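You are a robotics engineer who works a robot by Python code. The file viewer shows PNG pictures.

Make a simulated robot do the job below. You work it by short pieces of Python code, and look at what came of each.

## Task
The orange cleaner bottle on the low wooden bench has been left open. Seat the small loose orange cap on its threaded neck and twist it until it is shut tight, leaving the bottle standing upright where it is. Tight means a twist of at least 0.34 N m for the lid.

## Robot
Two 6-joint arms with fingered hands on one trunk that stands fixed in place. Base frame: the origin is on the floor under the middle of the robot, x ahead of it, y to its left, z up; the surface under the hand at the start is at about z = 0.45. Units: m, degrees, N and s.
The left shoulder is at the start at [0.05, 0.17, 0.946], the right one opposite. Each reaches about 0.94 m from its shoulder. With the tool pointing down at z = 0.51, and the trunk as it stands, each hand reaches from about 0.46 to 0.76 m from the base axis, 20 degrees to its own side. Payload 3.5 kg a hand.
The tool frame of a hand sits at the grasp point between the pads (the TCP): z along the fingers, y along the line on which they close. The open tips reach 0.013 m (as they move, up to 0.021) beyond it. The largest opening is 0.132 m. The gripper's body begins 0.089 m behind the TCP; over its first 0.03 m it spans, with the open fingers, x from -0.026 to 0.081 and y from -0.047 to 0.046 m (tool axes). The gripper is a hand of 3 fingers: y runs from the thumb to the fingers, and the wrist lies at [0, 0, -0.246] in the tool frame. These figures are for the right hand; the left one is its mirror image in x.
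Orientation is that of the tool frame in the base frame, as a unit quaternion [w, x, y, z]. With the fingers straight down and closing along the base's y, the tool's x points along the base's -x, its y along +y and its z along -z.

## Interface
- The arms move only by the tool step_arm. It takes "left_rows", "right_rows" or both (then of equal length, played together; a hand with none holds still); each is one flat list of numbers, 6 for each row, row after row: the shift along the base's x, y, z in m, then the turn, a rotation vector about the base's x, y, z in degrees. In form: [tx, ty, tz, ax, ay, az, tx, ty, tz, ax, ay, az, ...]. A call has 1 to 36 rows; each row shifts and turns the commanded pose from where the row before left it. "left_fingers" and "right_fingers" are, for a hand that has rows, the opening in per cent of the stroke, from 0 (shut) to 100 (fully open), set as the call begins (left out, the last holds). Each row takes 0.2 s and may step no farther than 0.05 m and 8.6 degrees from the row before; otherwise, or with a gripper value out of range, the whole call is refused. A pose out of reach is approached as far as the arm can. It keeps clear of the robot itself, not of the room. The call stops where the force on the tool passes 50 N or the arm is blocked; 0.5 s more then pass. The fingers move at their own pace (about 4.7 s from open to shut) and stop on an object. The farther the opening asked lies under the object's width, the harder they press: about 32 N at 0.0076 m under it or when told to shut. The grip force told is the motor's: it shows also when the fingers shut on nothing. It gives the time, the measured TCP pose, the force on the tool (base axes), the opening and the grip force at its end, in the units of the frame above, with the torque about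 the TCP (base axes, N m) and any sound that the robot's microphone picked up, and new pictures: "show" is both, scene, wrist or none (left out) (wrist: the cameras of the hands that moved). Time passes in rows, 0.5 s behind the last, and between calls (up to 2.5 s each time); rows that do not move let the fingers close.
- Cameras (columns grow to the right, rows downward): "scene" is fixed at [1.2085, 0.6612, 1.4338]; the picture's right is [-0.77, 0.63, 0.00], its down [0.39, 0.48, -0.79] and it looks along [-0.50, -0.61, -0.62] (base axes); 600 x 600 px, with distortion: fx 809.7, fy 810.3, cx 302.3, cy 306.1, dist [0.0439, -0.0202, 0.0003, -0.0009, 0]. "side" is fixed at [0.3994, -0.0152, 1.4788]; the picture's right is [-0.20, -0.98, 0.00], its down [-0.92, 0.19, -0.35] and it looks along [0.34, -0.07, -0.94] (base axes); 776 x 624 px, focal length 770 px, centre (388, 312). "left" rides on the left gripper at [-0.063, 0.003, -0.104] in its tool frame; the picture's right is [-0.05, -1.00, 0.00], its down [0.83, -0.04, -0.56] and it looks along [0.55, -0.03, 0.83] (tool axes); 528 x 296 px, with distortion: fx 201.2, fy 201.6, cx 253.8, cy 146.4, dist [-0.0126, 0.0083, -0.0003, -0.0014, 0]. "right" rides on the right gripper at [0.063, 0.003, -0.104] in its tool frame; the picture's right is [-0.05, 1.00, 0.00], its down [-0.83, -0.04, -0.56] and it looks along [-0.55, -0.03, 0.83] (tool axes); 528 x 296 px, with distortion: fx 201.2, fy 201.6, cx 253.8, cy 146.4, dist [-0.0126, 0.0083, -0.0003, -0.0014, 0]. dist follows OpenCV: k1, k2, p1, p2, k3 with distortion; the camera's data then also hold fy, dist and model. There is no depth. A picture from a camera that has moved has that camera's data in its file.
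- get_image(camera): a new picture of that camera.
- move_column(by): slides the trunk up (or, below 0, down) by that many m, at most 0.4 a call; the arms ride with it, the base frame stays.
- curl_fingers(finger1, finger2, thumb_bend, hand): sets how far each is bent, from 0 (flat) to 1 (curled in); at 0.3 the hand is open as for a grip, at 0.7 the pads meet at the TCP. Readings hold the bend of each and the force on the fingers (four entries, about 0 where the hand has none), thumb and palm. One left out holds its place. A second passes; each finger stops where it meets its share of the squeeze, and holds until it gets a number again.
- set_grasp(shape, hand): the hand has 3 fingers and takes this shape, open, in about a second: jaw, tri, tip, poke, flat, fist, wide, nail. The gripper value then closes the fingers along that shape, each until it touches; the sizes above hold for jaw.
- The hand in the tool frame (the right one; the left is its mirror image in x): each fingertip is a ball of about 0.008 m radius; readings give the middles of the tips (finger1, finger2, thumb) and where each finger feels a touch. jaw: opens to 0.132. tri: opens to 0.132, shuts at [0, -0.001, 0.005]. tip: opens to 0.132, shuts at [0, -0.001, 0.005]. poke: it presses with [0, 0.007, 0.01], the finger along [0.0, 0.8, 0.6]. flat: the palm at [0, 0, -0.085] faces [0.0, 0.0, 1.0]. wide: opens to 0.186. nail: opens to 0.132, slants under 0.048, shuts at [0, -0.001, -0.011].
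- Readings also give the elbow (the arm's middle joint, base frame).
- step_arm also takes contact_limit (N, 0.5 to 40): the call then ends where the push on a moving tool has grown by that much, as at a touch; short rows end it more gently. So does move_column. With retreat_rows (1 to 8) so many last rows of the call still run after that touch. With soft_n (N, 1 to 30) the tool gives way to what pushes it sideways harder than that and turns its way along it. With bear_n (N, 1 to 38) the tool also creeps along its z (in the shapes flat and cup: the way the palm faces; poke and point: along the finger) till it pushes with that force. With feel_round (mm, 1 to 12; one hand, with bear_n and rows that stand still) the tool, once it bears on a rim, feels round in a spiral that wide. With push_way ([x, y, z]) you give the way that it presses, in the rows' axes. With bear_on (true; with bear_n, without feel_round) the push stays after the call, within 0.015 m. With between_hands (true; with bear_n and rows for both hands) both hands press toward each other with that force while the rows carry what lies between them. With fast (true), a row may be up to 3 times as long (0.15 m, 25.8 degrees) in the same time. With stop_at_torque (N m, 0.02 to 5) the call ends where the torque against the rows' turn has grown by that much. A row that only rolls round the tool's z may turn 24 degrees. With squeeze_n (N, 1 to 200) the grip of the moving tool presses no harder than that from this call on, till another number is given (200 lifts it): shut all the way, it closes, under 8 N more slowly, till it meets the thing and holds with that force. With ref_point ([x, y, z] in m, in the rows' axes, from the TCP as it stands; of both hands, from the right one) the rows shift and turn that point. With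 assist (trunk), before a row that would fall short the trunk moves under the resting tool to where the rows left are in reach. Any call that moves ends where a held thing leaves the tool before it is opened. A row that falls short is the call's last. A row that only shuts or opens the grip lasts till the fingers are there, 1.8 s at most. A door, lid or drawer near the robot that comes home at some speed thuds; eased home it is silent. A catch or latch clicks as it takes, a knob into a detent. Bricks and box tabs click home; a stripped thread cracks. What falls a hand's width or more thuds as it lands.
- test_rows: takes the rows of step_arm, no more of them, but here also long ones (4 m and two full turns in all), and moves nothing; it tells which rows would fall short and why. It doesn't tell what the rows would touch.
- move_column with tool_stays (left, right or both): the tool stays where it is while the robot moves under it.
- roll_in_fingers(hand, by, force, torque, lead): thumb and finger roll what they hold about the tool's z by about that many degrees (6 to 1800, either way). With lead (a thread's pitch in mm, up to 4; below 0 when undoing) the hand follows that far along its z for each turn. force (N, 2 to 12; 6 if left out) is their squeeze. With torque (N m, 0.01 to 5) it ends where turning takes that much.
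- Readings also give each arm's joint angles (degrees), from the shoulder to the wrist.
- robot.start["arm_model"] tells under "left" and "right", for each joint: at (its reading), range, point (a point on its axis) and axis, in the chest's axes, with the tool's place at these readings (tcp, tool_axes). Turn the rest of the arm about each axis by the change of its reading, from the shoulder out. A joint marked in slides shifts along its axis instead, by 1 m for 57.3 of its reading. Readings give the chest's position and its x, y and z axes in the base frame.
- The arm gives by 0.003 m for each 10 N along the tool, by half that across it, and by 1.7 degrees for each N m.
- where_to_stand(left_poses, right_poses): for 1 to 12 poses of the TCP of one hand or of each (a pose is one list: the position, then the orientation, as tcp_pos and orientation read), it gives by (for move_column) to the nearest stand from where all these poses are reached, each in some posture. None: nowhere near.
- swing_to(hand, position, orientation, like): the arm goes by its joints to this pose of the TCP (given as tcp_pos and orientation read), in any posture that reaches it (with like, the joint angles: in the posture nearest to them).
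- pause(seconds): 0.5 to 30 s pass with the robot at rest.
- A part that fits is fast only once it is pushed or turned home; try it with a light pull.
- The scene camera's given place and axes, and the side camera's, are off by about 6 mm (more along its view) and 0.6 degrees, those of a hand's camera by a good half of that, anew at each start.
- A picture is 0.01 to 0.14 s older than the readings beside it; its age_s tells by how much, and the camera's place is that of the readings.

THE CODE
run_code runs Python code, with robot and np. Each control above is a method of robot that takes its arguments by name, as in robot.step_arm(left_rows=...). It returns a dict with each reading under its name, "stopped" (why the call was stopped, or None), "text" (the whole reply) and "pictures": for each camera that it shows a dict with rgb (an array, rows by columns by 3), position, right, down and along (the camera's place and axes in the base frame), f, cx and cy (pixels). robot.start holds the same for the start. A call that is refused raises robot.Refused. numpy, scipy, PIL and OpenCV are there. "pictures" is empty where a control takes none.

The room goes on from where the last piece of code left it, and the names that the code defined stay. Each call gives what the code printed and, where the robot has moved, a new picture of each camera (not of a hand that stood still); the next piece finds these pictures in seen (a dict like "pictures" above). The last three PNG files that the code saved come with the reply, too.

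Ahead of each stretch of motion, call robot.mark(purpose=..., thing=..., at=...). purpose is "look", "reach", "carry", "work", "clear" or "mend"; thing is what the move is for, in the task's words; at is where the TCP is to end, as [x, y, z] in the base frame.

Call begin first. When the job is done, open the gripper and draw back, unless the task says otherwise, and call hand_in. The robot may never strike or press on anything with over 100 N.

Request:
begin()

```text
The code runs in /workdir/runs/start0.
time: 0.0
left_tcp_pos: [0.6434, 0.1882, 0.8875]
left_orientation: [0.001, 0.0, 1.0, 0.0]
left_force: [-0.2, 0.6, 0.1]
left_ft_torque: [-0.01, 0.02, 0.02]
left_opening: 0.132
left_gripper_force: 0.1
left_shape: jaw
left_bend: [0.3, 0.3, 0.3]
left_finger forces: [0.0, 0.0, 0.0, 0.0, 0.0, 0.1]
left_fingertips: [[-0.0127, 0.074, 0.005], [0.0122, 0.0741, 0.0049], [0.0004, -0.0747, 0.0035]]
left_joint angles: [1.8, 107.6, 0.0, 11.6, 0.0, -107.5, 88.2]
left_elbow: [0.5466, 0.1843, 1.1034]
right_tcp_pos: [0.6187, -0.3106, 0.9265]
right_orientation: [0.001, 0.0, 1.0, 0.0]
right_force: [1.2, -0.4, 0.2]
right_ft_torque: [-0.01, 0.03, 0.07]
right_opening: 0.1317
right_gripper_force: 0.1
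right_shape: jaw
right_bend: [0.3, 0.3, 0.3]
right_finger forces: [0.1, 0.0, 0.1, 0.1, 0.0, 0.1]
right_fingertips: [[0.0124, 0.0739, 0.0048], [-0.0118, 0.0743, 0.0044], [-0.0006, -0.0755, 0.0041]]
right_joint angles: [13.8, 111.2, 0.0, 11.9, 0.0, -111.2, -103.8]
right_elbow: [0.528, -0.287, 1.1377]
trunk travel left (down, up): [-0.431, 0.279]
chest position: [0.0013, 0.0017, 0.9451]
chest axes: [[1.0, -0.0002, -0.0003], [0.0002, 1.0, 0.0001], [0.0003, -0.0001, 1.0]]
at 0 s; pictures: scene, right, left, side
```

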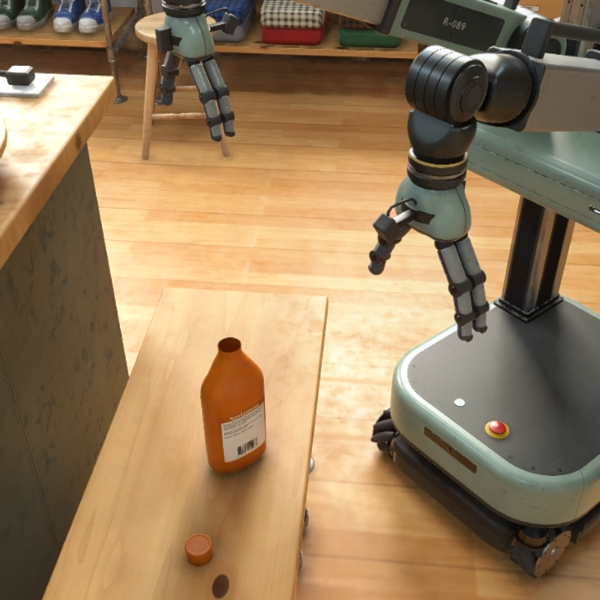

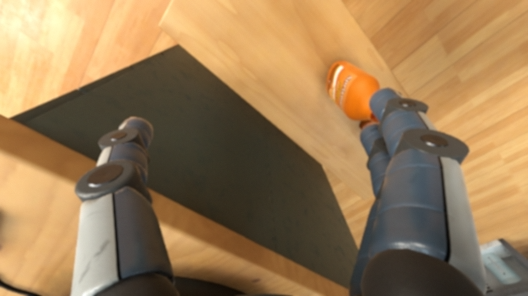

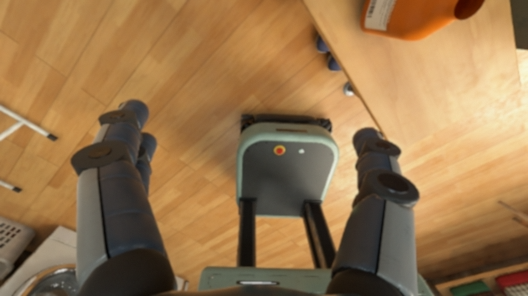

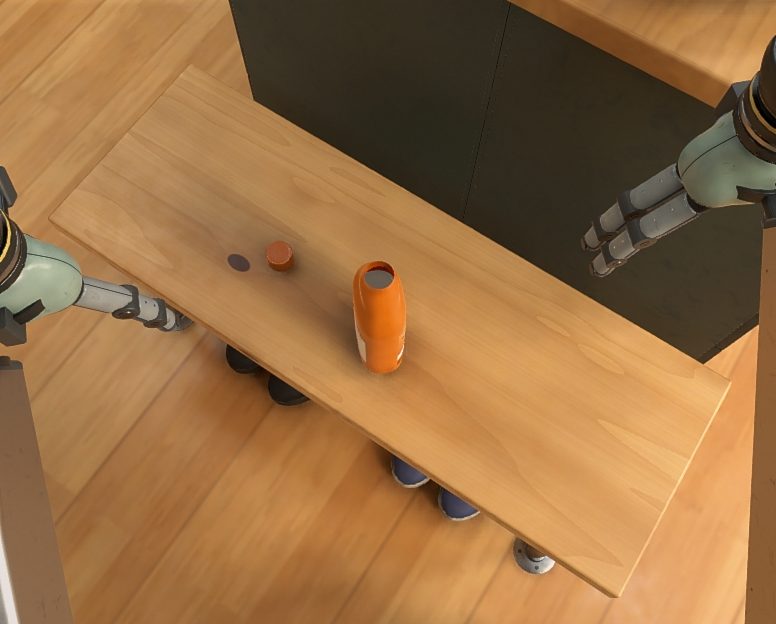

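```python
import cv2, json
from PIL import Image
print(robot.start.keys())
P=robot.start['pictures']
for k,v in P.items():
    print(k,{a:(b if a!='rgb' else b.shape) for a,b in v.items()})
print(json.dumps(robot.start['arm_model'],default=lambda o:np.asarray(o).tolist()))
def crop(p,box,s,fn):
    im=Image.fromarray(p['rgb']).crop(box); im=im.resize((im.width*s,im.height*s),Image.BICUBIC); im.save(fn)
crop(P['scene'],(170,320,290,580),5,'a.png')
crop(P['side'],(250,230,430,390),6,'b.png')
crop(P['right'],(300,40,420,140),8,'c.png')
```

```text
dict_keys(['stopped', 'text', 'time', 'left_tcp_pos', 'left_orientation', 'left_force', 'left_ft_torque', 'left_opening', 'left_gripper_force', 'left_shape', 'left_bend', 'left_finger forces', 'left_fingertips', 'left_joint angles', 'left_elbow', 'right_tcp_pos', 'right_orientation', 'right_force', 'right_ft_torque', 'right_opening', 'right_gripper_force', 'right_shape', 'right_bend', 'right_finger forces', 'right_fingertips', 'right_joint angles', 'right_elbow', 'trunk travel left (down, up)', 'chest position', 'chest axes', 'pictures', 'arm_model'])
scene {'position': array([1.2085, 0.6612, 1.4338]), 'right': array([-0.7733,  0.6341,  0.    ]), 'down': array([ 0.3922,  0.4783, -0.7857]), 'along': array([-0.4982, -0.6076, -0.6186]), 'f': 809.7, 'cx': 302.3, 'cy': 306.1, 'fy': 810.3, 'dist': array([ 0.0439, -0.0202,  0.0003, -0.0009,  0.    ]), 'model': 'radial', 'age_s': 0.106, 'rgb': (600, 600, 3)}
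right {'position': array([ 0.5568, -0.307 ,  1.0297]), 'right': array([5.350e-02, 9.985e-01, 9.000e-04]), 'down': array([ 0.8303, -0.0449,  0.5555]), 'along': array([ 0.5547, -0.029 , -0.8316]), 'f': 201.2, 'cx': 253.8, 'cy': 146.4, 'fy': 201.6, 'dist': array([-0.0126,  0.0083, -0.0003, -0.0014,  0.    ]), 'model': 'radial', 'age_s': 0.086, 'rgb': (296, 528, 3)}
left {'position': array([0.7059, 0.1919, 0.9917]), 'right': array([ 0.0536, -0.9986, -0.001 ]), 'down': array([-0.8318, -0.0452,  0.5533]), 'along': array([-0.5525, -0.0289, -0.833 ]), 'f': 201.2, 'cx': 253.8, 'cy': 146.4, 'fy': 201.6, 'dist': array([-0.0126,  0.0083, -0.0003, -0.0014,  0.    ]), 'model': 'radial', 'age_s': 0.083, 'rgb': (296, 528, 3)}
side {'position': array([ 0.3994, -0.0152,  1.4788]), 'right': array([-0.2026, -0.9793,  0.    ]), 'down': array([-0.9184,  0.19  , -0.3472]), 'along': array([ 0.34  , -0.0703, -0.9378]), 'f': 769.6, 'cx': 388.0, 'cy': 312.0, 'age_s': 0.108, 'rgb': (624, 776, 3)}
{"left": {"at": [1.79, 107.64, 0.01, 11.56, -0.04, -107.55, 88.19], "range": [[-107.0, 107.0], [38.0, 138.0], [0.0, 0.0], [0.0, 16.0], [-164.0, 164.0], [-115.0, 115.0], [-172.0, 172.0]], "point": [[0.0498, 0.1701, -0.1293], [0.0497, 0.1701, 0.0007], [0.3354, 0.1791, 0.0917], [0.5466, 0.1857, 0.159], [0.5466, 0.1857, 0.159], [0.6418, 0.1887, 0.1893], [0.6419, 0.1887, 0.1243]], "axis": [[-0.0003, 0.0001, 1.0], [0.0313, -0.9995, 0.0001], [0.0, 0.0, 0.0], [0.9524, 0.0299, 0.3034], [-0.9524, -0.0299, -0.3034], [0.0315, -0.9995, -0.0005], [-0.002, -0.0006, 1.0]], "slides": [false, false, false, true, false, false, false], "tcp": [0.6423, 0.1888, -0.057], "tool_axes": [[-1.0, 0.0001, -0.002], [0.0001, 1.0, 0.0006], [0.002, 0.0006, -1.0]]}, "right": {"at": [13.77, 111.16, 0.0, 11.88, 0.0, -111.15, -103.76], "range":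 [[-107.0, 107.0], [38.0, 138.0], [0.0, 0.0], [0.0, 16.0], [-164.0, 164.0], [-115.0, 115.0], [-172.0, 172.0]], "point": [[0.0498, -0.1699, -0.1293], [0.0497, -0.1699, 0.0007], [0.3214, -0.2365, 0.1091], [0.5272, -0.2869, 0.1912], [0.5272, -0.2869, 0.1912], [0.6178, -0.3091, 0.2273], [0.6178, -0.3091, 0.1623]], "axis": [[0.0003, -0.0001, -1.0], [-0.2381, -0.9712, 0.0001], [0.0, 0.0, 0.0], [0.9057, -0.222, 0.3612], [0.9057, -0.222, 0.3612], [-0.2381, -0.9712, 0.0001], [0.0004, -0.0002, -1.0]], "slides": [false, false, false, true, false, false, false], "tcp": [0.6179, -0.3092, -0.019], "tool_axes": [[-1.0, 0.0002, -0.0004], [0.0002, 1.0, -0.0002], [0.0004, -0.0002, -1.0]]}}
at 0 s; pictures: a.png, b.png, c.png
```

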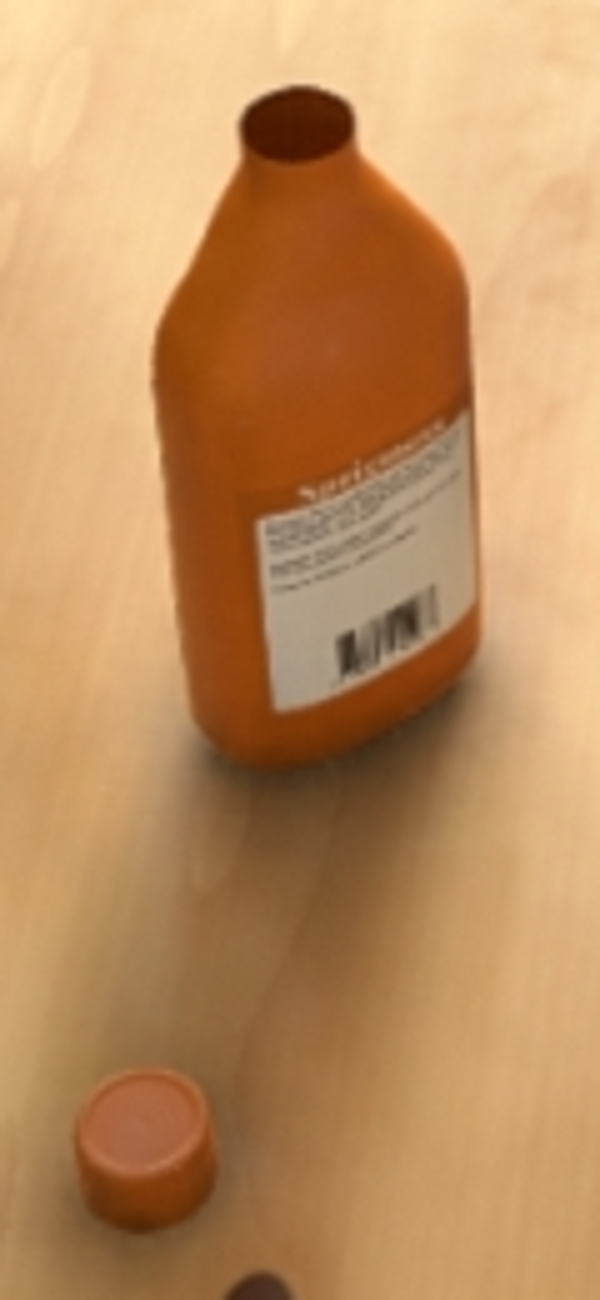

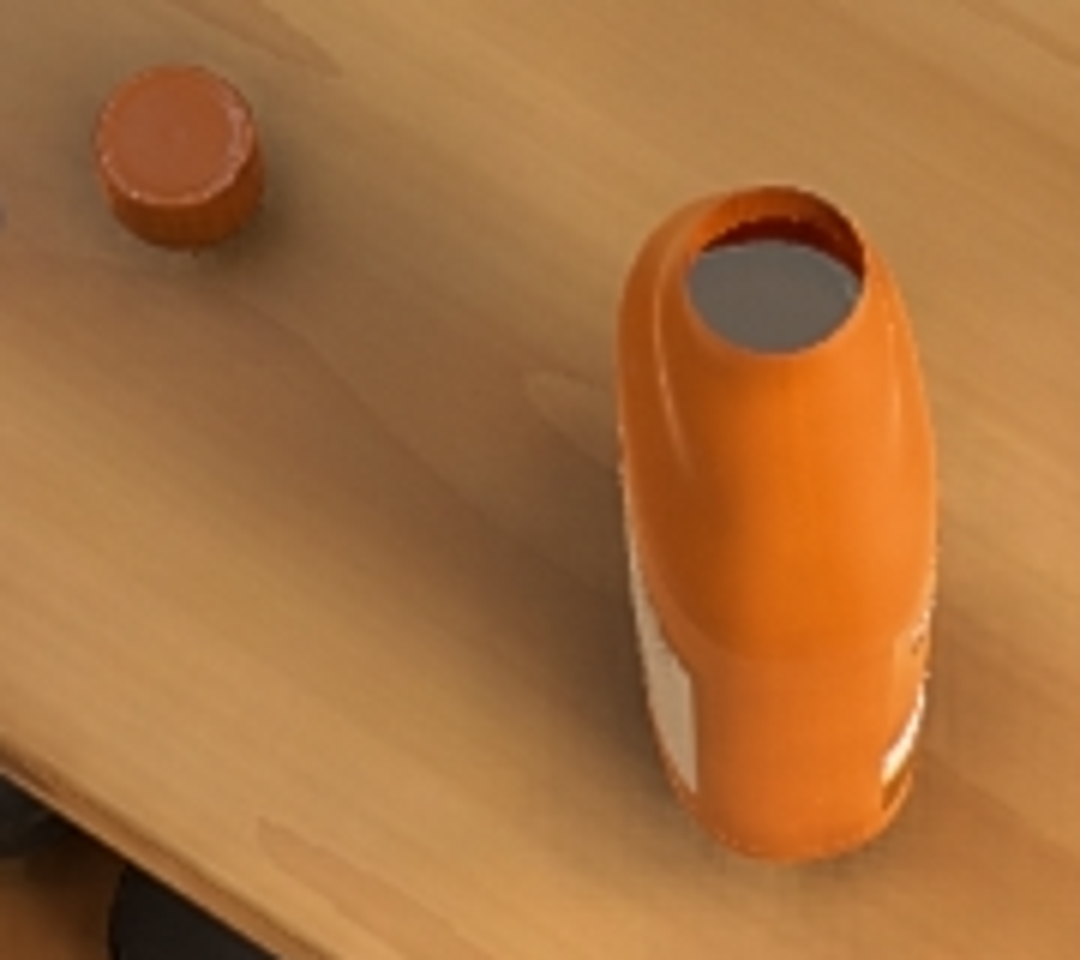

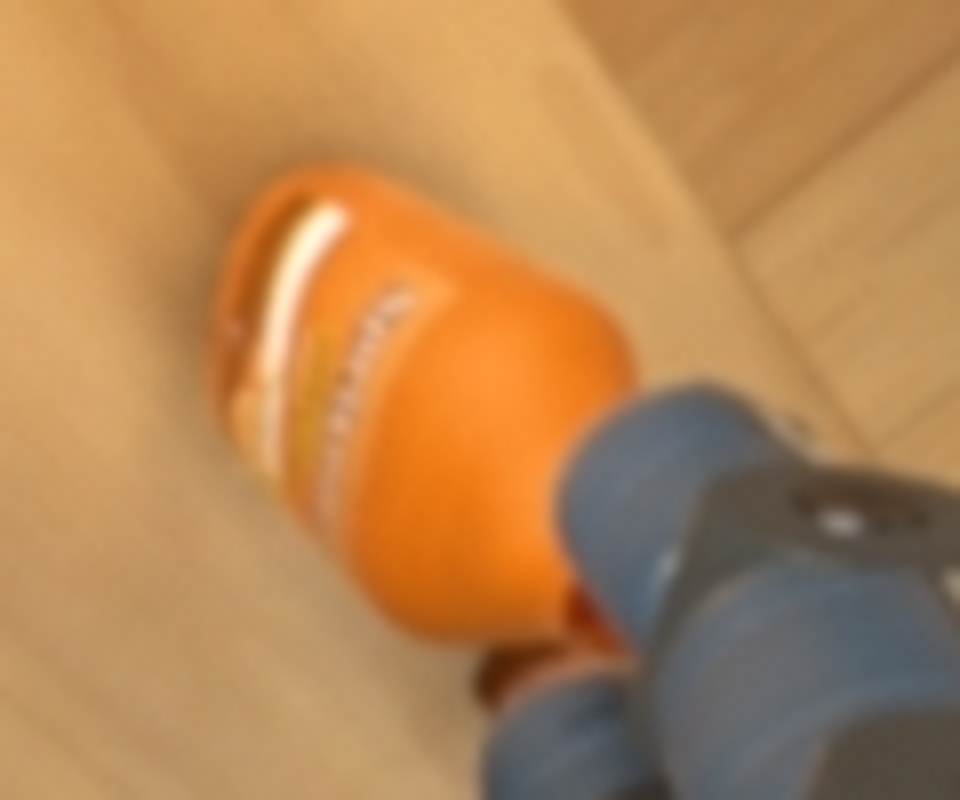

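```python
from scipy.spatial.transform import Rotation as Rot
from scipy.optimize import least_squares
np.set_printoptions(precision=4,suppress=True,linewidth=160)
def Kd(p):
    K=np.array([[p['f'],0,p['cx']],[0,p.get('fy',p['f']),p['cy']],[0,0,1]]); return K,np.array(p.get('dist',np.zeros(5)),float)
def Rc(p): return np.array([p['right'],p['down'],p['along']])
def ray(p,uv):
    K,d=Kd(p); n=cv2.undistortPoints(np.array([[uv]],float),K,d)[0,0]
    v=Rc(p).T@np.array([n[0],n[1],1]); return np.array(p['position']),v/np.linalg.norm(v)
def proj(p,X):
    K,d=Kd(p); X=np.atleast_2d(X); Xc=(X-p['position'])@Rc(p).T
    return cv2.projectPoints(Xc.astype(float),np.zeros(3),np.zeros(3),K,d)[0][:,0]
def onz(p,uv,z):
    o,v=ray(p,uv); return o+v*(z-o[2])/v[2]
def tri(obs):
    A=np.zeros((3,3));b=np.zeros(3);rs=[ray(p,uv) for p,uv in obs]
    for o,v in rs:
        M=np.eye(3)-np.outer(v,v);A+=M;b+=M@o
    X=np.linalg.solve(A,b)
    return X,[round(float(np.linalg.norm(np.cross(X-o,v))),4) for o,v in rs]
sc,sd=P['scene'],P['side']
print('neck',tri([(sc,(170+297/5,320+124/5)),(sd,(250+775/6,230+269/6))]))
print('neck3',tri([(sc,(170+297/5,320+124/5)),(sd,(250+775/6,230+269/6)),(P['left'],(470,4))]))
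print('cap',tri([(sc,(170+143/5,320+1122/5)),(sd,(250+175/6,230+135/6))]))
print('c1',tri([(sc,(164,287)),(sd,(731,380))]))
print('c2',tri([(sc,(328,296)),(sd,(620,597))]))
print('knot',tri([(sc,(221,586)),(sd,(238.5,262.5))]))
for uv in [(191,64),(49,217),(731,380),(620,597)]: print(onz(sd,uv,.45))
crop(P['left'],(340,0,528,100),6,'c.png')
crop(P['side'],(560,20,776,300),4,'b.png')
crop(P['scene'],(350,160,520,360),5,'a.png')
```

```text
neck (array([ 0.7363, -0.0756,  0.679 ]), [0.0015, 0.0015])
neck3 (array([ 0.7335, -0.0769,  0.6808]), [0.0038, 0.0027, 0.005])
cap (array([0.8855, 0.0426, 0.4743]), [0.0017, 0.0017])
c1 (array([ 0.5827, -0.5454,  0.4352]), [0.0025, 0.0025])
c2 (array([ 0.3423, -0.3069,  0.4367]), [0.0042, 0.0042])
knot (array([0.8916, 0.1041, 0.4539]), [0.0018, 0.0018])
[1.2562 0.1332 0.45  ]
[1.0232 0.3729 0.45  ]
[ 0.5785 -0.5357  0.45  ]
[ 0.3404 -0.3     0.45  ]
at 0 s; pictures: c.png, b.png, a.png
```

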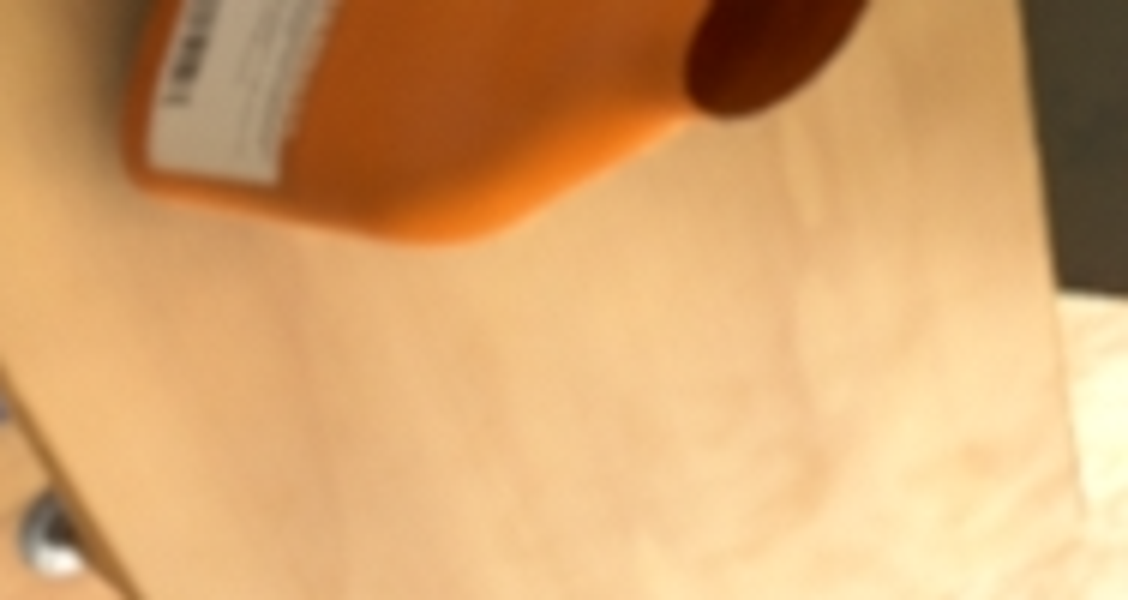

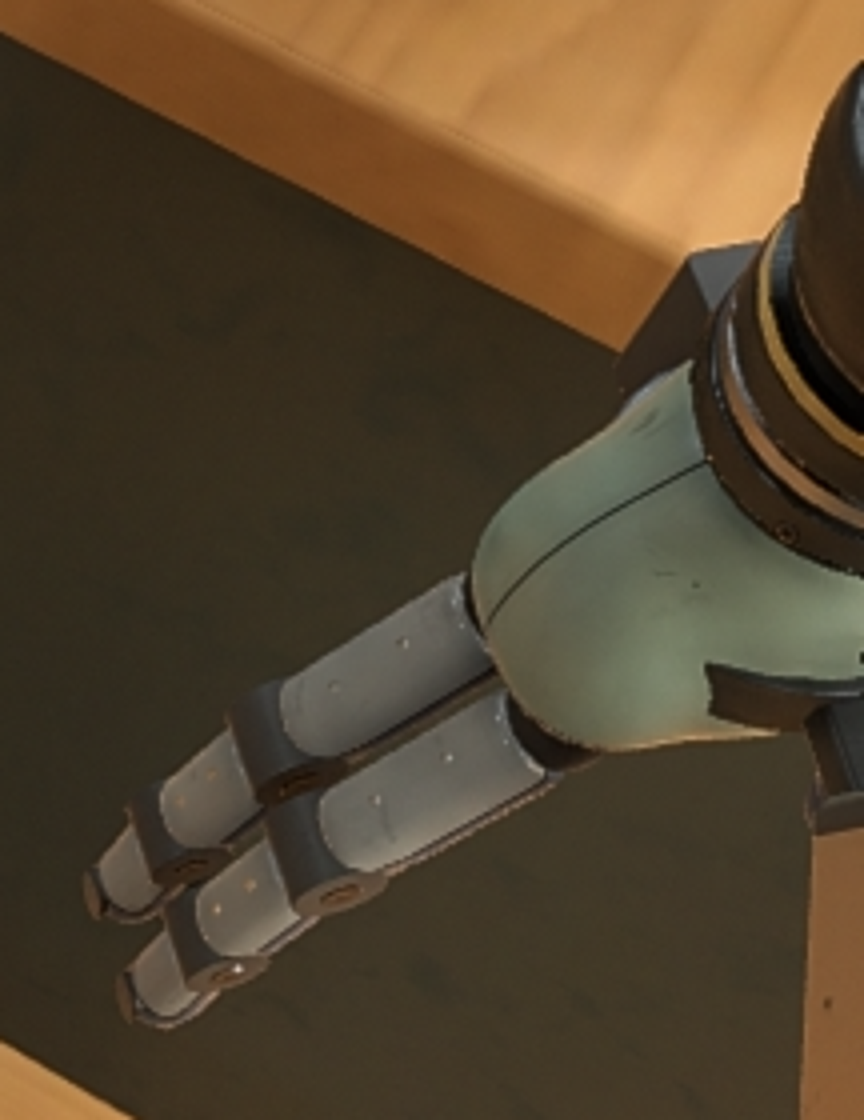

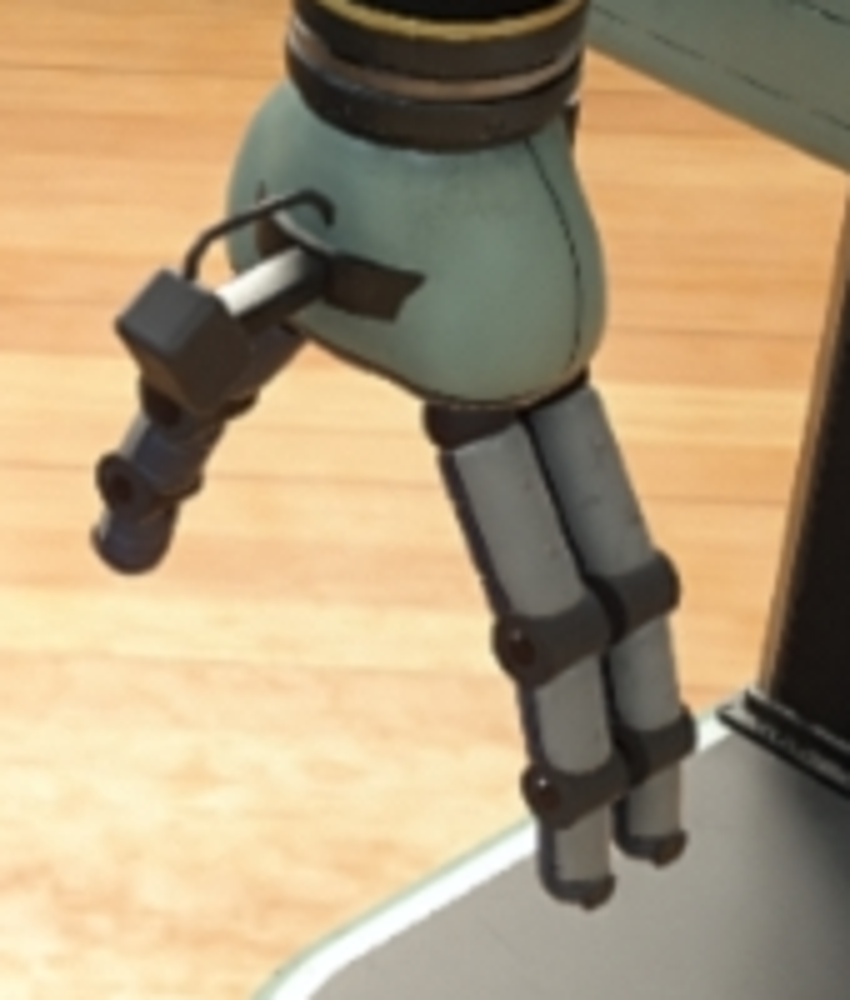

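```python
def q2R(q): return Rot.from_quat([q[1],q[2],q[3],q[0]])
def R2q(R):
    q=R.as_quat(); return [float(q[3]),float(q[0]),float(q[1]),float(q[2])]
R0=Rot.from_matrix(np.diag([-1.,1,-1]))
def ori(az,tilt,roll=0):
    return Rot.from_euler('z',az,degrees=True)*Rot.from_euler('y',-tilt,degrees=True)*Rot.from_euler('z',roll,degrees=True)*R0
cap=np.array([0.8855,0.0426,0.466]); neck=np.array([0.736,-0.076,0.679])
for t in (30,34,36,38,40,43,46):
    R=ori(-8.8,t); p=cap-R.apply([0,0,0.010])
    r=robot.where_to_stand(left_poses=[list(map(float,p))+R2q(R)])
    print(t,r.get('by'),r['text'][:200])
for dx in (-0.01,0,0.004,0.008,0.012,0.02):
    r=robot.where_to_stand(right_poses=[[0.736+dx,-0.076,0.70]+R2q(ori(0,0))])
    print(dx,r['text'][:200])
# counter
print('counter corner',tri([(sc,(113,76)),(P['right'],(0,118))]))
for z in (0.85,0.9,0.95,1.0):
    a=onz(sc,(113,76),z);b=onz(sc,(0,236),z);c=onz(sd,(600,20),z);d=onz(sd,(730,83),z)
    n=np.array([0.702,-0.712,0]);print(z,a,[round(x@n,3) for x in (a,b,c,d)])
S=robot.start
for h in('left','right'):
    T=np.array(S[h+'_tcp_pos'])+q2R(S[h+'_orientation']).apply(S[h+'_fingertips'])
    print(h,'scene',proj(sc,T).round(1).tolist(),'side',proj(sd,T).round(1).tolist(),'own',proj(P[h],T).round(1).tolist())
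```

```text
30 None by: None
34 None by: None
36 None by: None
38 None by: None
40 None by: None
43 None by: None
46 -0.3 by: -0.3
-0.01 by: None
0 by: None
0.004 by: None
0.008 by: None
0.012 by: None
0.02 by: None
counter corner (array([ 0.6247, -0.5328,  0.886 ]), [0.015, 0.015])
0.85 [ 0.5768 -0.6484  0.85  ] [np.float64(0.867), np.float64(0.862), np.float64(0.867), np.float64(0.87)]
0.9 [ 0.6309 -0.5363  0.9   ] [np.float64(0.825), np.float64(0.82), np.float64(0.821), np.float64(0.824)]
0.95 [ 0.685  -0.4241  0.95  ] [np.float64(0.783), np.float64(0.779), np.float64(0.775), np.float64(0.778)]
1.0 [ 0.7391 -0.3119  1.    ] [np.float64(0.741), np.float64(0.737), np.float64(0.729), np.float64(0.732)]
left scene [[466.7, 330.3], [482.4, 320.9], [378.7, 262.1]] side [[-9.3, 341.4], [-8.6, 370.3], [174.3, 320.8]] own [[128.2, 108.1], [139.2, 144.2], [372.2, 140.5]]
right scene [[229.8, 122.1], [216.0, 126.7], [166.2, 90.5]] side [[609.4, 263.1], [600.0, 235.8], [781.9, 214.0]] own [[380.0, 108.0], [369.9, 143.7], [133.2, 139.8]]
at 0 s; pictures: scene, side
```

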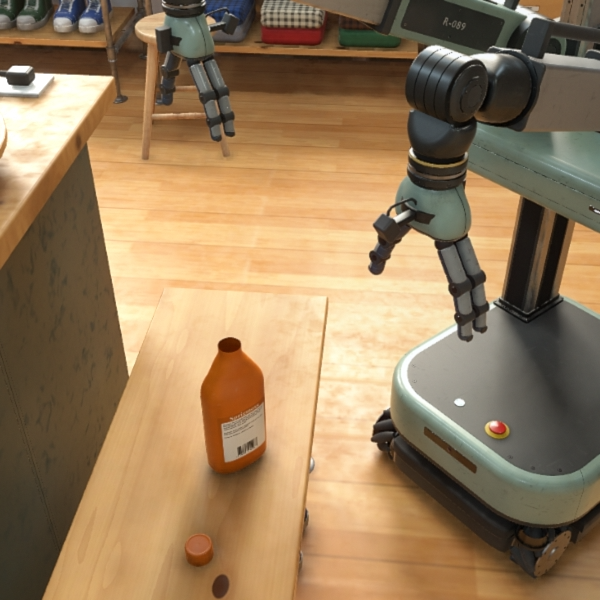

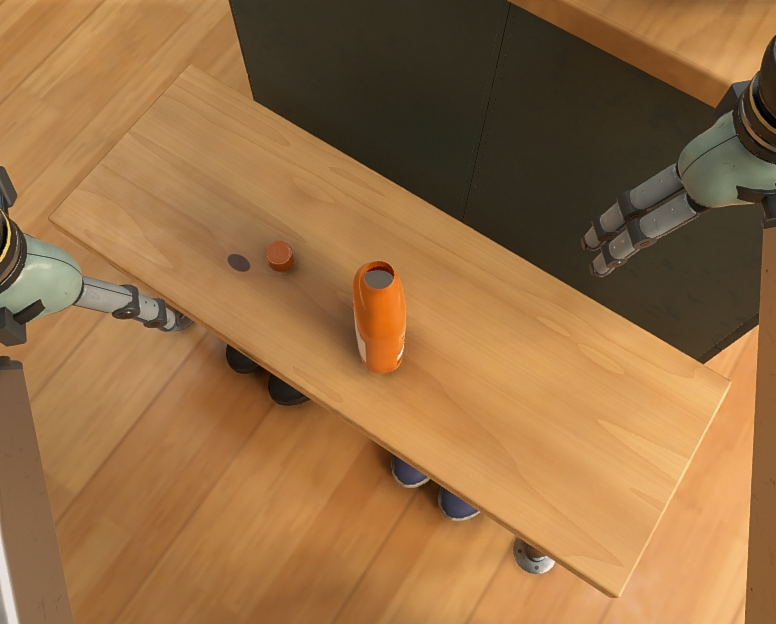

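```python
def delta(h,S,p,R):
    return list(map(float,np.r_[np.array(p)-np.array(S[h+'_tcp_pos']),(R*q2R(S[h+'_orientation']).inv()).as_rotvec(degrees=True)]))
for dx in (-0.04,-0.03,-0.02,-0.01,-0.005,0,0.005,0.01):
    r=robot.test_rows(right_rows=delta('right',S,[0.736+dx,-0.076,0.70],ori(0,0)))
    print(dx,r['text'][:400])
print(r)
```

```text
-0.04 every row is in reach
right fingertips at the last pose, as now bent (base frame): [[0.683, -0.001, 0.695], [0.707, -0.001, 0.695], [0.695, -0.15, 0.696]]
-0.03 every row is in reach
right fingertips at the last pose, as now bent (base frame): [[0.693, -0.001, 0.695], [0.717, -0.001, 0.695], [0.705, -0.15, 0.696]]
-0.02 every row is in reach
right fingertips at the last pose, as now bent (base frame): [[0.703, -0.001, 0.695], [0.727, -0.001, 0.695], [0.715, -0.15, 0.696]]
-0.01 every row is in reach
right fingertips at the last pose, as now bent (base frame): [[0.713, -0.001, 0.695], [0.737, -0.001, 0.695], [0.725, -0.15, 0.696]]
-0.005 every row is in reach
right fingertips at the last pose, as now bent (base frame): [[0.718, -0.001, 0.695], [0.742, -0.001, 0.695], [0.73, -0.15, 0.696]]
0 every row is in reach
right fingertips at the last pose, as now bent (base frame): [[0.723, -0.001, 0.695], [0.747, -0.001, 0.695], [0.735, -0.15, 0.696]]
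0.005 every row is in reach
right fingertips at the last pose, as now bent (base frame): [[0.728, -0.001, 0.695], [0.752, -0.001, 0.695], [0.74, -0.15, 0.696]]
0.01 right hand would fall short: row 1 (row 1: joint 3 at its end (1 is at the shoulder); short by 0.011 m and 0.0 degrees; no clear posture reaches the last pose from here; it does with the tool turned by [0.0, -15.0, 0.0] degrees about the base axes; with assist the robot looks for a place from which the rows are in reach)
right fingertips at the last pose, as now bent (base frame): [[0.733, -0.001,
{'stopped': None, 'text': 'right hand would fall short: row 1 (row 1: joint 3 at its end (1 is at the shoulder); short by 0.011 m and 0.0 degrees; no clear posture reaches the last pose from here; it does with the tool turned by [0.0, -15.0, 0.0] degrees about the base axes; with assist the robot looks for a place from which the rows are in reach)\nright fingertips at the last pose, as now bent (base frame): [[0.733, -0.001, 0.695], [0.757, -0.001, 0.695], [0.745, -0.15, 0.696]]', 'right hand would fall short': 'row 1 (row 1: joint 3 at its end (1 is at the shoulder); short by 0.011 m and 0.0 degrees; no clear posture reaches the last pose from here; it does with the tool turned by [0.0, -15.0, 0.0] degrees about the base axes; with assist the robot looks for a place from which the rows are in reach)', 'right fingertips at the last pose, as now bent (base frame)': [[0.733, -0.001, 0.695], [0.757, -0.001, 0.695], [0.745, -0.15, 0.696]], 'pictures': {}}
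at 0 s; pictures: scene, side
```

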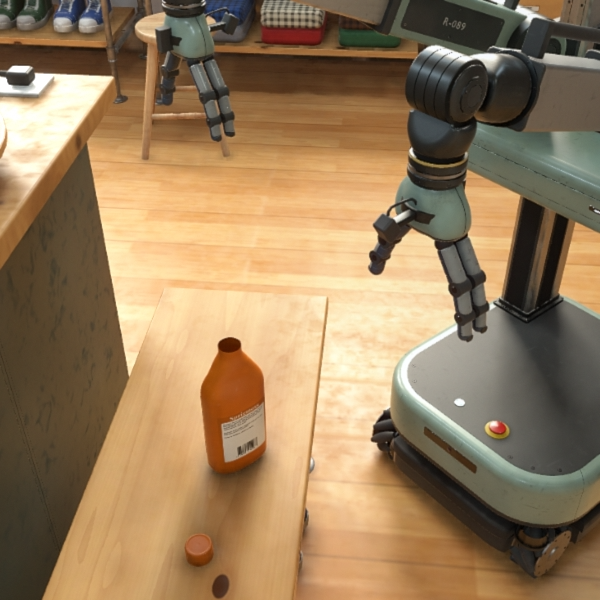

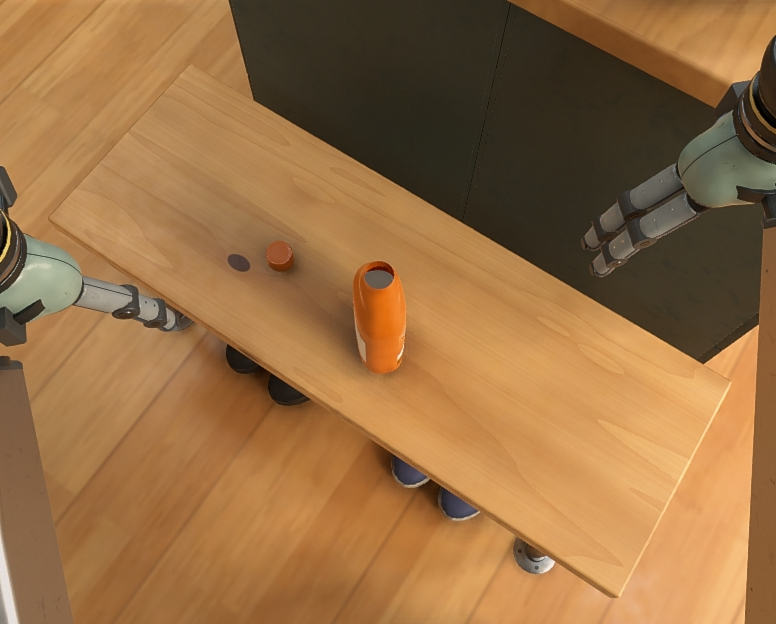

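```python
for dx,z in ((0.007,.7),(0.009,.7),(0.02,.7),(0.04,.7),(0.02,.66),(0.02,.74)):
    r=robot.test_rows(right_rows=delta('right',S,[0.736+dx,-0.076,z],ori(0,0)))
    print(dx,z,r['text'][:130])
def zoom(p,c,half,s,pts=(),circ=(),curves=()):
    x0,y0=int(round(c[0]-half)),int(round(c[1]-half))
    im=np.array(Image.fromarray(p['rgb']).crop((x0,y0,x0+2*half,y0+2*half)).resize((2*half*s,2*half*s),Image.BICUBIC))
    f=lambda uv:(int(round((uv[0]-x0+.5)*s)),int(round((uv[1]-y0+.5)*s)))
    for uv in pts: cv2.drawMarker(im,f(uv),(0,255,0),cv2.MARKER_CROSS,10,1)
    for uv,r in circ: cv2.circle(im,f(uv),int(r*s),(0,255,255),1)
    for cu in curves:
        for uv in cu: cv2.circle(im,f(uv),1,(0,255,255),-1)
    st=10 if half<=60 else 20
    for x in range((x0//st+1)*st,x0+2*half,st):
        X=f((x,0))[0]; cv2.line(im,(X,0),(X,6),(255,255,255),1); cv2.putText(im,str(x),(X-12,18),0,.4,(255,255,255),1)
    for y in range((y0//st+1)*st,y0+2*half,st):
        Y=f((0,y))[1]; cv2.line(im,(0,Y),(6,Y),(255,255,255),1); cv2.putText(im,str(y),(8,Y+4),0,.4,(255,255,255),1)
    return im
def tips(S,h): return np.array(S[h+'_tcp_pos'])+q2R(S[h+'_orientation']).apply(S[h+'_fingertips'])
def tz(p,T,half=30,s=7):
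    uv=proj(p,T); d=(T-p['position'])@p['along']
    return zoom(p,uv.mean(0),half,s,pts=uv,circ=[(u,0.008*p['f']/dd) for u,dd in zip(uv,d)])
TL,TR=tips(S,'left'),tips(S,'right')
im=np.vstack([np.hstack([tz(sc,TL[:2]),tz(sc,TL[2:]),tz(sc,TR[:2])]),np.hstack([tz(sc,TR[2:]),tz(sd,TL[2:]),tz(sd,TR[:2])])])
Image.fromarray(im).save('a.png')
im=np.vstack([np.hstack([tz(P['left'],TL[:2],40,6),tz(P['left'],TL[2:],40,6)]),np.hstack([tz(P['right'],TR[:2],40,6),tz(P['right'],TR[2:],40,6)])])
Image.fromarray(im).save('b.png')
im=np.vstack([np.hstack([zoom(sc,(164,287),20,10),zoom(sc,(328,296),20,10),zoom(sc,(221,580),20,10)]),np.hstack([zoom(sd,(731,380),20,10),zoom(sd,(620,597),20,10),zoom(sd,(238,262),20,10)]),np.hstack([zoom(P['right'],(160,25),20,10),zoom(P['left'],(348,89),20,10),zoom(sd,(534,556),20,10)])])
Image.fromarray(im).save('c.png')
```

```text
0.007 0.7 every row is in reach
right fingertips at the last pose, as now bent (base frame): [[0.73, -0.001, 0.695], [0.754, -0.001, 0.695],
0.009 0.7 every row is in reach
right fingertips at the last pose, as now bent (base frame): [[0.732, -0.001, 0.695], [0.756, -0.001, 0.695]
0.02 0.7 right hand would fall short: row 1 (row 1: joint 3 at its end (1 is at the shoulder); short by 0.03 m and 0.0 degrees; no clear po
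0.04 0.7 right hand would fall short: row 1 (row 1: joint 3 at its end (1 is at the shoulder); short by 0.068 m and 0.0 degrees; no clear p
0.02 0.66 right hand would fall short: row 1 (row 1: joint 3 at its end (1 is at the shoulder); short by 0.032 m and 0.0 degrees; no clear p
0.02 0.74 right hand would fall short: row 1 (row 1: joint 3 at its end (1 is at the shoulder); short by 0.031 m and 0.0 degrees; no clear p
at 0 s; pictures: scene, side, a.png, b.png, c.png
```

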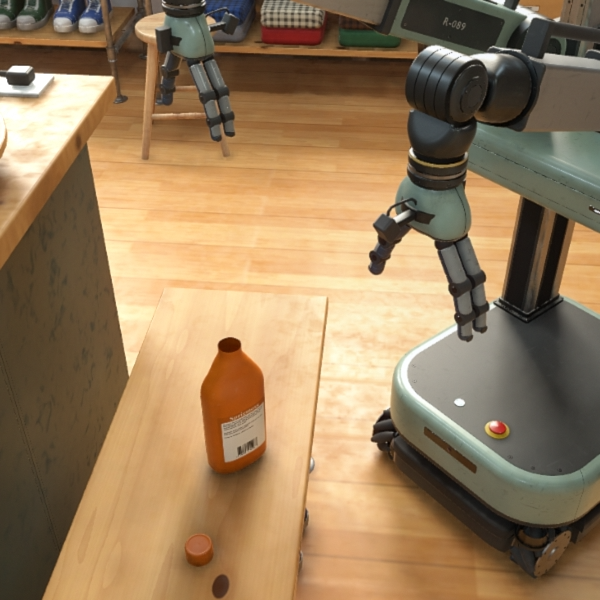

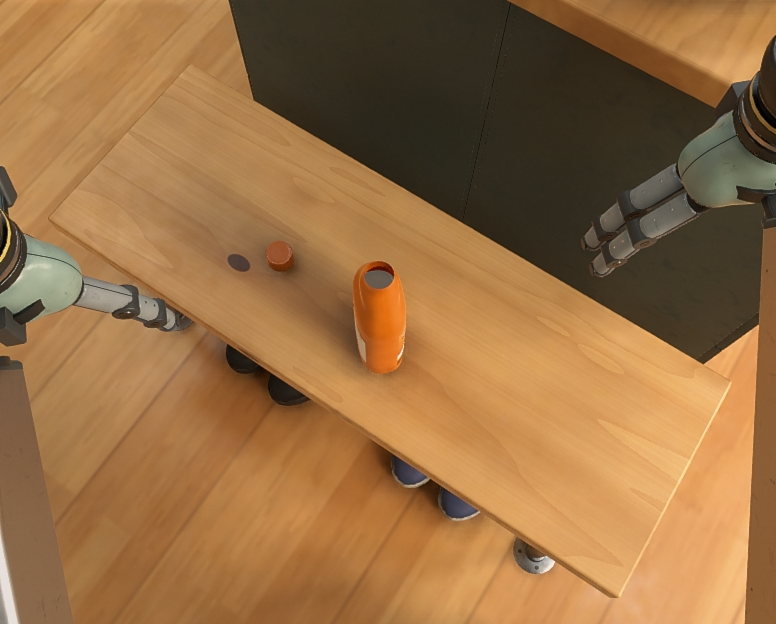

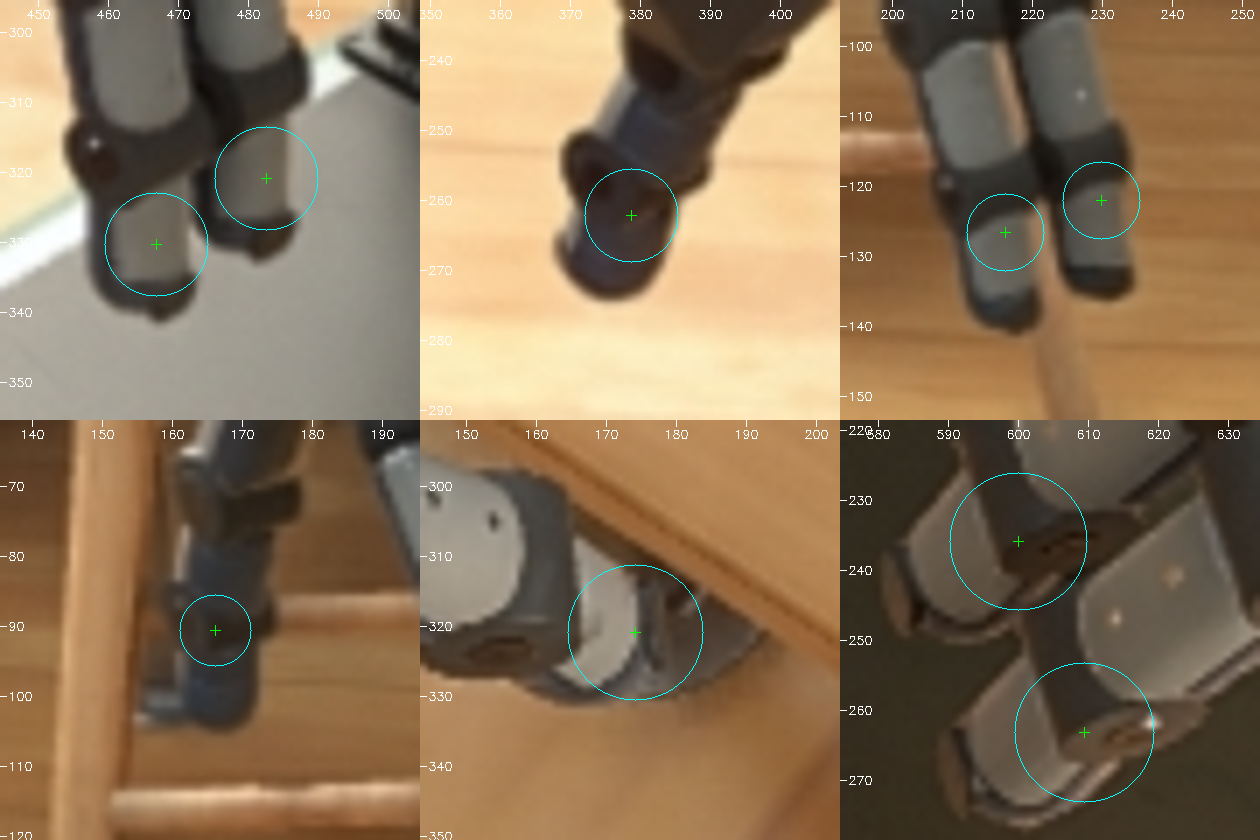

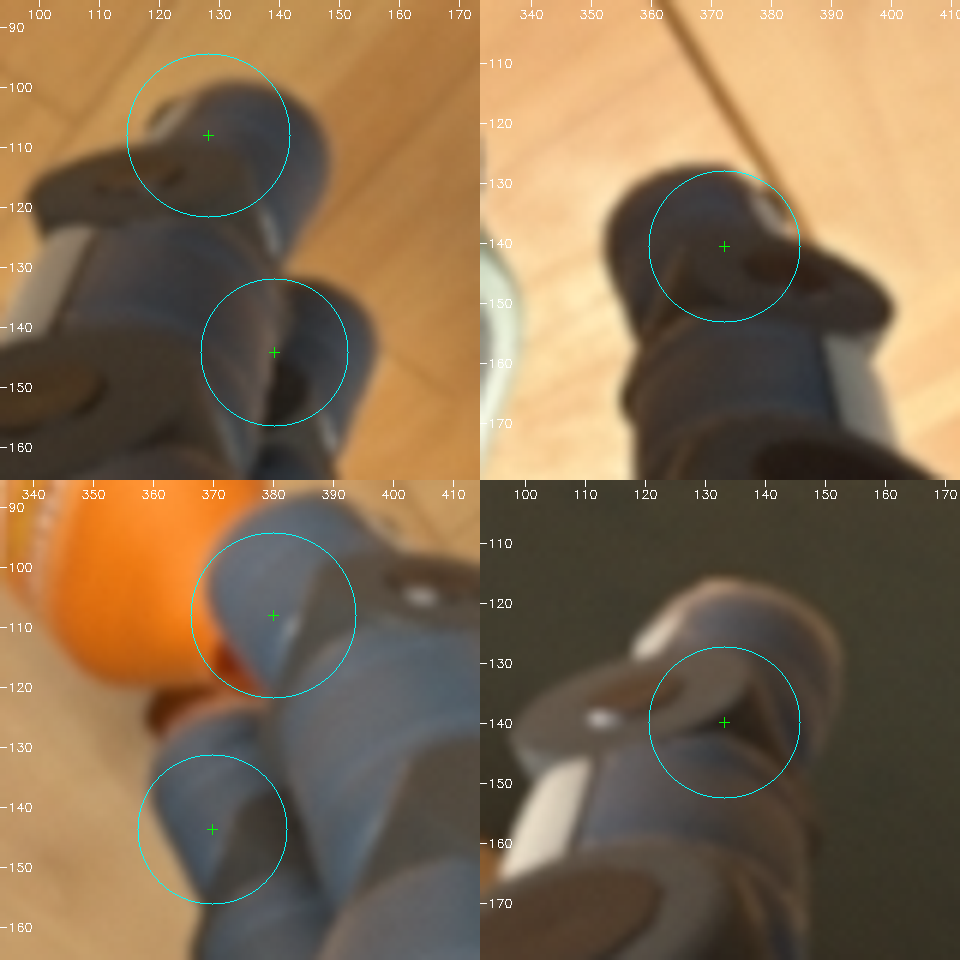

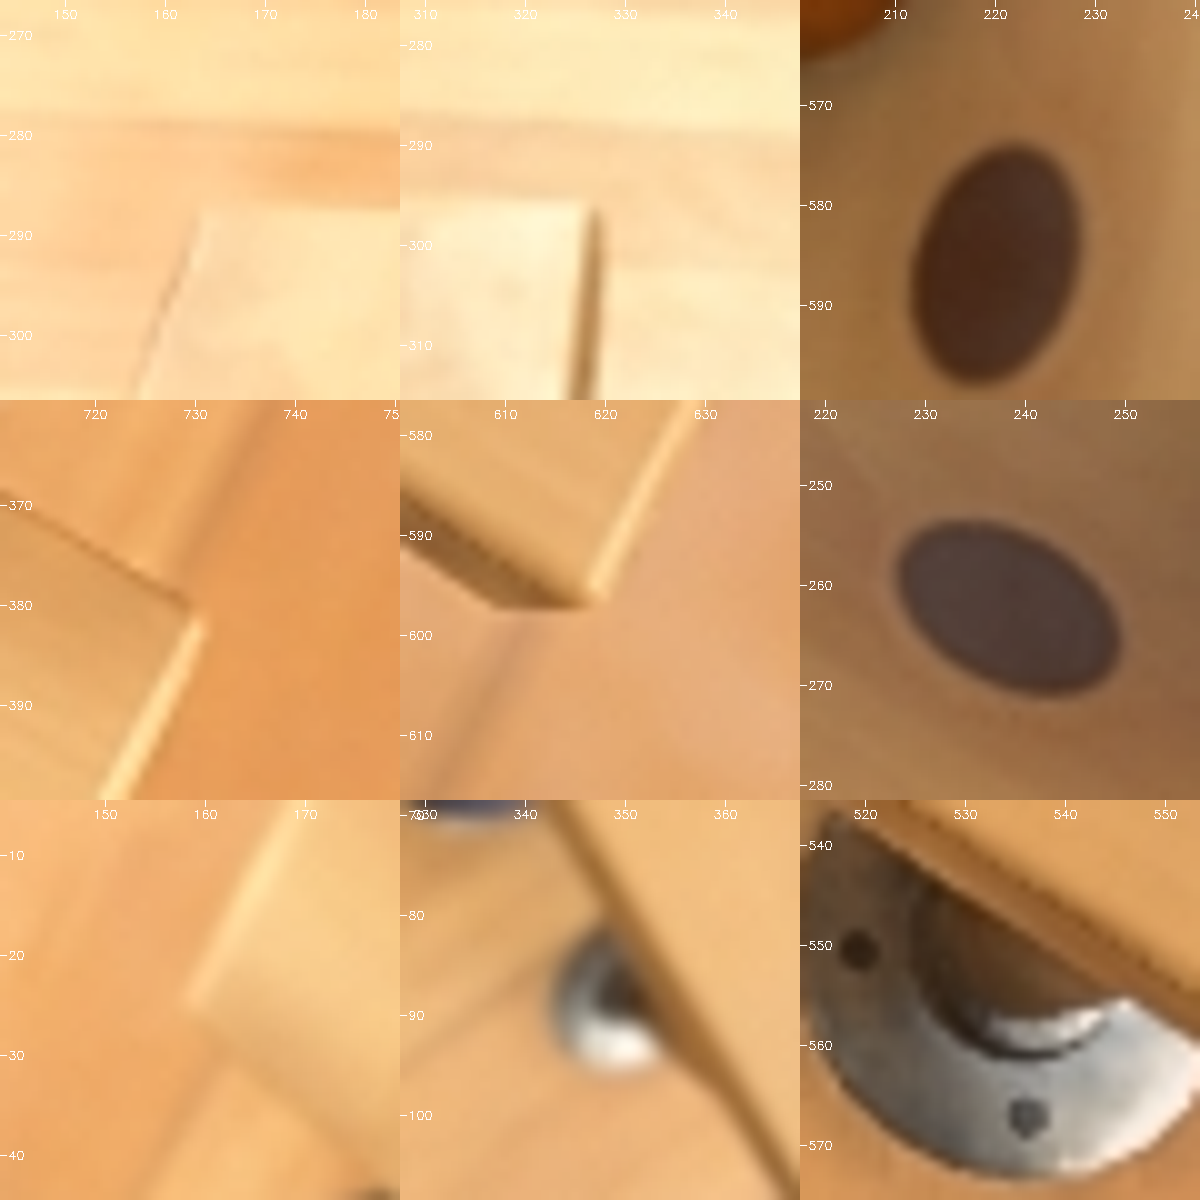

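```python
CAMS=['scene','side','left','right']
def corr(p,c):
    # c: 3 shift (camera axes), 3 rotvec (camera axes)
    R=Rc(p); U,_,Vt=np.linalg.svd(R); R=U@Vt
    q=dict(p); q['position']=np.array(p['position'])+R.T@c[:3]
    R2=Rot.from_rotvec(c[3:]).as_matrix()@R
    q['right'],q['down'],q['along']=R2; return q
known=[('scene',sc,TL[0],(465.2,333.0),1.2),('scene',sc,TL[1],(480.2,325.3),1.2),('scene',sc,TL[2],(376,266.8),1.2),
('scene',sc,TR[0],(229,130.6),1.2),('scene',sc,TR[1],(215.8,135.3),1.2),('scene',sc,TR[2],(166.3,99.3),1.2),
('side',sd,TR[0],(598.5,267.6),2),('side',sd,TR[1],(590.5,241.2),2),('side',sd,TL[2],(169,321),2),
('left',P['left'],TL[0],(134.5,112.5),5),('left',P['left'],TL[1],(144,144),5),('left',P['left'],TL[2],(365,139.7),4),
('right',P['right'],TR[0],(383,101.5),5),('right',P['right'],TR[1],(372.5,136.5),5),('right',P['right'],TR[2],(139,129.5),4)]
free={'knot':[('scene',sc,(220,586),.4),('side',sd,(238.3,262.3),.4)],
'c1':[('scene',sc,(163.7,286.8),1),('side',sd,(730.5,381),1),('right',P['right'],(158,25),1)],
'c2':[('scene',sc,(327,295.5),1),('side',sd,(619.5,597),1)],
'neck':[('scene',sc,(228.9,344.3),.5),('side',sd,(378.7,274.3),.5)],
'cap':[('scene',sc,(198.1,543.9),.6),('side',sd,(278.7,252),.6)]}
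def bundle(verbose=True):
    names=list(free); X0=[tri([(p,uv) for _,p,uv,_ in free[n]])[0] for n in names]
    def res(x):
        C={c:x[6*i:6*i+6] for i,c in enumerate(CAMS)}; zb=x[24]; X=dict(zip(names,x[25:].reshape(-1,3))); r=[]
        for c in CAMS:
            k=1 if c in('scene','side') else .55
            r+=list(C[c]/(k*np.array([.005,.005,.009,.008,.008,.008])))
        r.append((zb-.45)/.004)
        for n in('knot','c1','c2'): r.append((X[n][2]-zb)/.001)
        for c,p,T,uv,s in known: r+=list((proj(corr(p,C[c]),T)[0]-uv)/s)
        for n in names:
            for c,p,uv,s in free[n]: r+=list((proj(corr(p,C[c]),X[n])[0]-uv)/s)
        return np.array(r)
    o=least_squares(res,np.r_[np.zeros(24),.45,np.ravel(X0)],x_scale=.01)
    sdv=np.sqrt(np.diag(np.linalg.inv(o.jac.T@o.jac)))
    C={c:o.x[6*i:6*i+6] for i,c in enumerate(CAMS)}; X=dict(zip(names,o.x[25:].reshape(-1,3)))
    if verbose:
        for c in CAMS: print(c,C[c][:3],np.degrees(C[c][3:]))
        print('bench',o.x[24],sdv[24],'cost',o.cost,len(o.fun),'max',abs(o.fun).max())
        for n,s in zip(names,sdv[25:].reshape(-1,3)): print(n,X[n],s)
    return C,X
C,X=bundle()
scc,sdc=corr(sc,C['scene']),corr(sd,C['side'])
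th=np.linspace(0,2*np.pi,48,endpoint=False)
def circle(c,r,dz=0): return np.c_[c[0]+r*np.cos(th),c[1]+r*np.sin(th),np.full(len(th),c[2]+dz)]
def oval(c,a,b,az,z,e=2.8):
    u=np.c_[a*np.sign(np.cos(th))*abs(np.cos(th))**(2/e),b*np.sign(np.sin(th))*abs(np.sin(th))**(2/e),0*th]
    return Rot.from_euler('z',az,degrees=True).apply(u)+[c[0],c[1],z]
cc=[circle(X['cap'],.019),circle(X['cap'],.019,-.024)]
bb=[circle(X['neck'],.0168),oval(X['neck'],.052,.029,-10,.456),oval(X['neck'],.052,.029,-10,.61)]
im=np.hstack([zoom(p,proj(p,X['cap'])[0]+[0,4],25,12,curves=[proj(p,c) for c in cc]) for p in(scc,sdc)]);Image.fromarray(im).save('a.png')
lc,rc=corr(P['left'],C['left']),corr(P['right'],C['right'])
zz=[zoom(p,proj(p,X['neck']-[0,0,.11])[0],80,4,curves=[proj(p,c) for c in bb]) for p in(scc,sdc,lc,rc)]
Image.fromarray(np.vstack([np.hstack(zz[:2]),np.hstack(zz[2:])])).save('b.png')
```

```text
scene [-0.004   0.0042 -0.0124] [-0.5962 -0.264  -0.1947]
side [ 0.0006 -0.0015 -0.0044] [-0.0335 -0.5292  0.3444]
left [ 0.0003 -0.0001 -0.0053] [-0.0033 -0.0063 -0.0186]
right [-0.002   0.004  -0.0004] [0.2405 0.0545 0.144 ]
bench 0.45173129141585705 0.0026768124012659152 cost 10.632051880125017 80 max 1.4667425415712685
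knot [0.8905 0.0956 0.4522] [0.002  0.0018 0.0027]
c1 [ 0.578  -0.5497  0.4516] [0.0021 0.0031 0.0028]
c2 [ 0.3392 -0.3128  0.4516] [0.0025 0.0026 0.0028]
neck [ 0.7338 -0.0821  0.6853] [0.0011 0.0012 0.0015]
cap [0.8839 0.0345 0.4757] [0.002  0.0019 0.0028]
at 0 s; pictures: a.png, b.png
```

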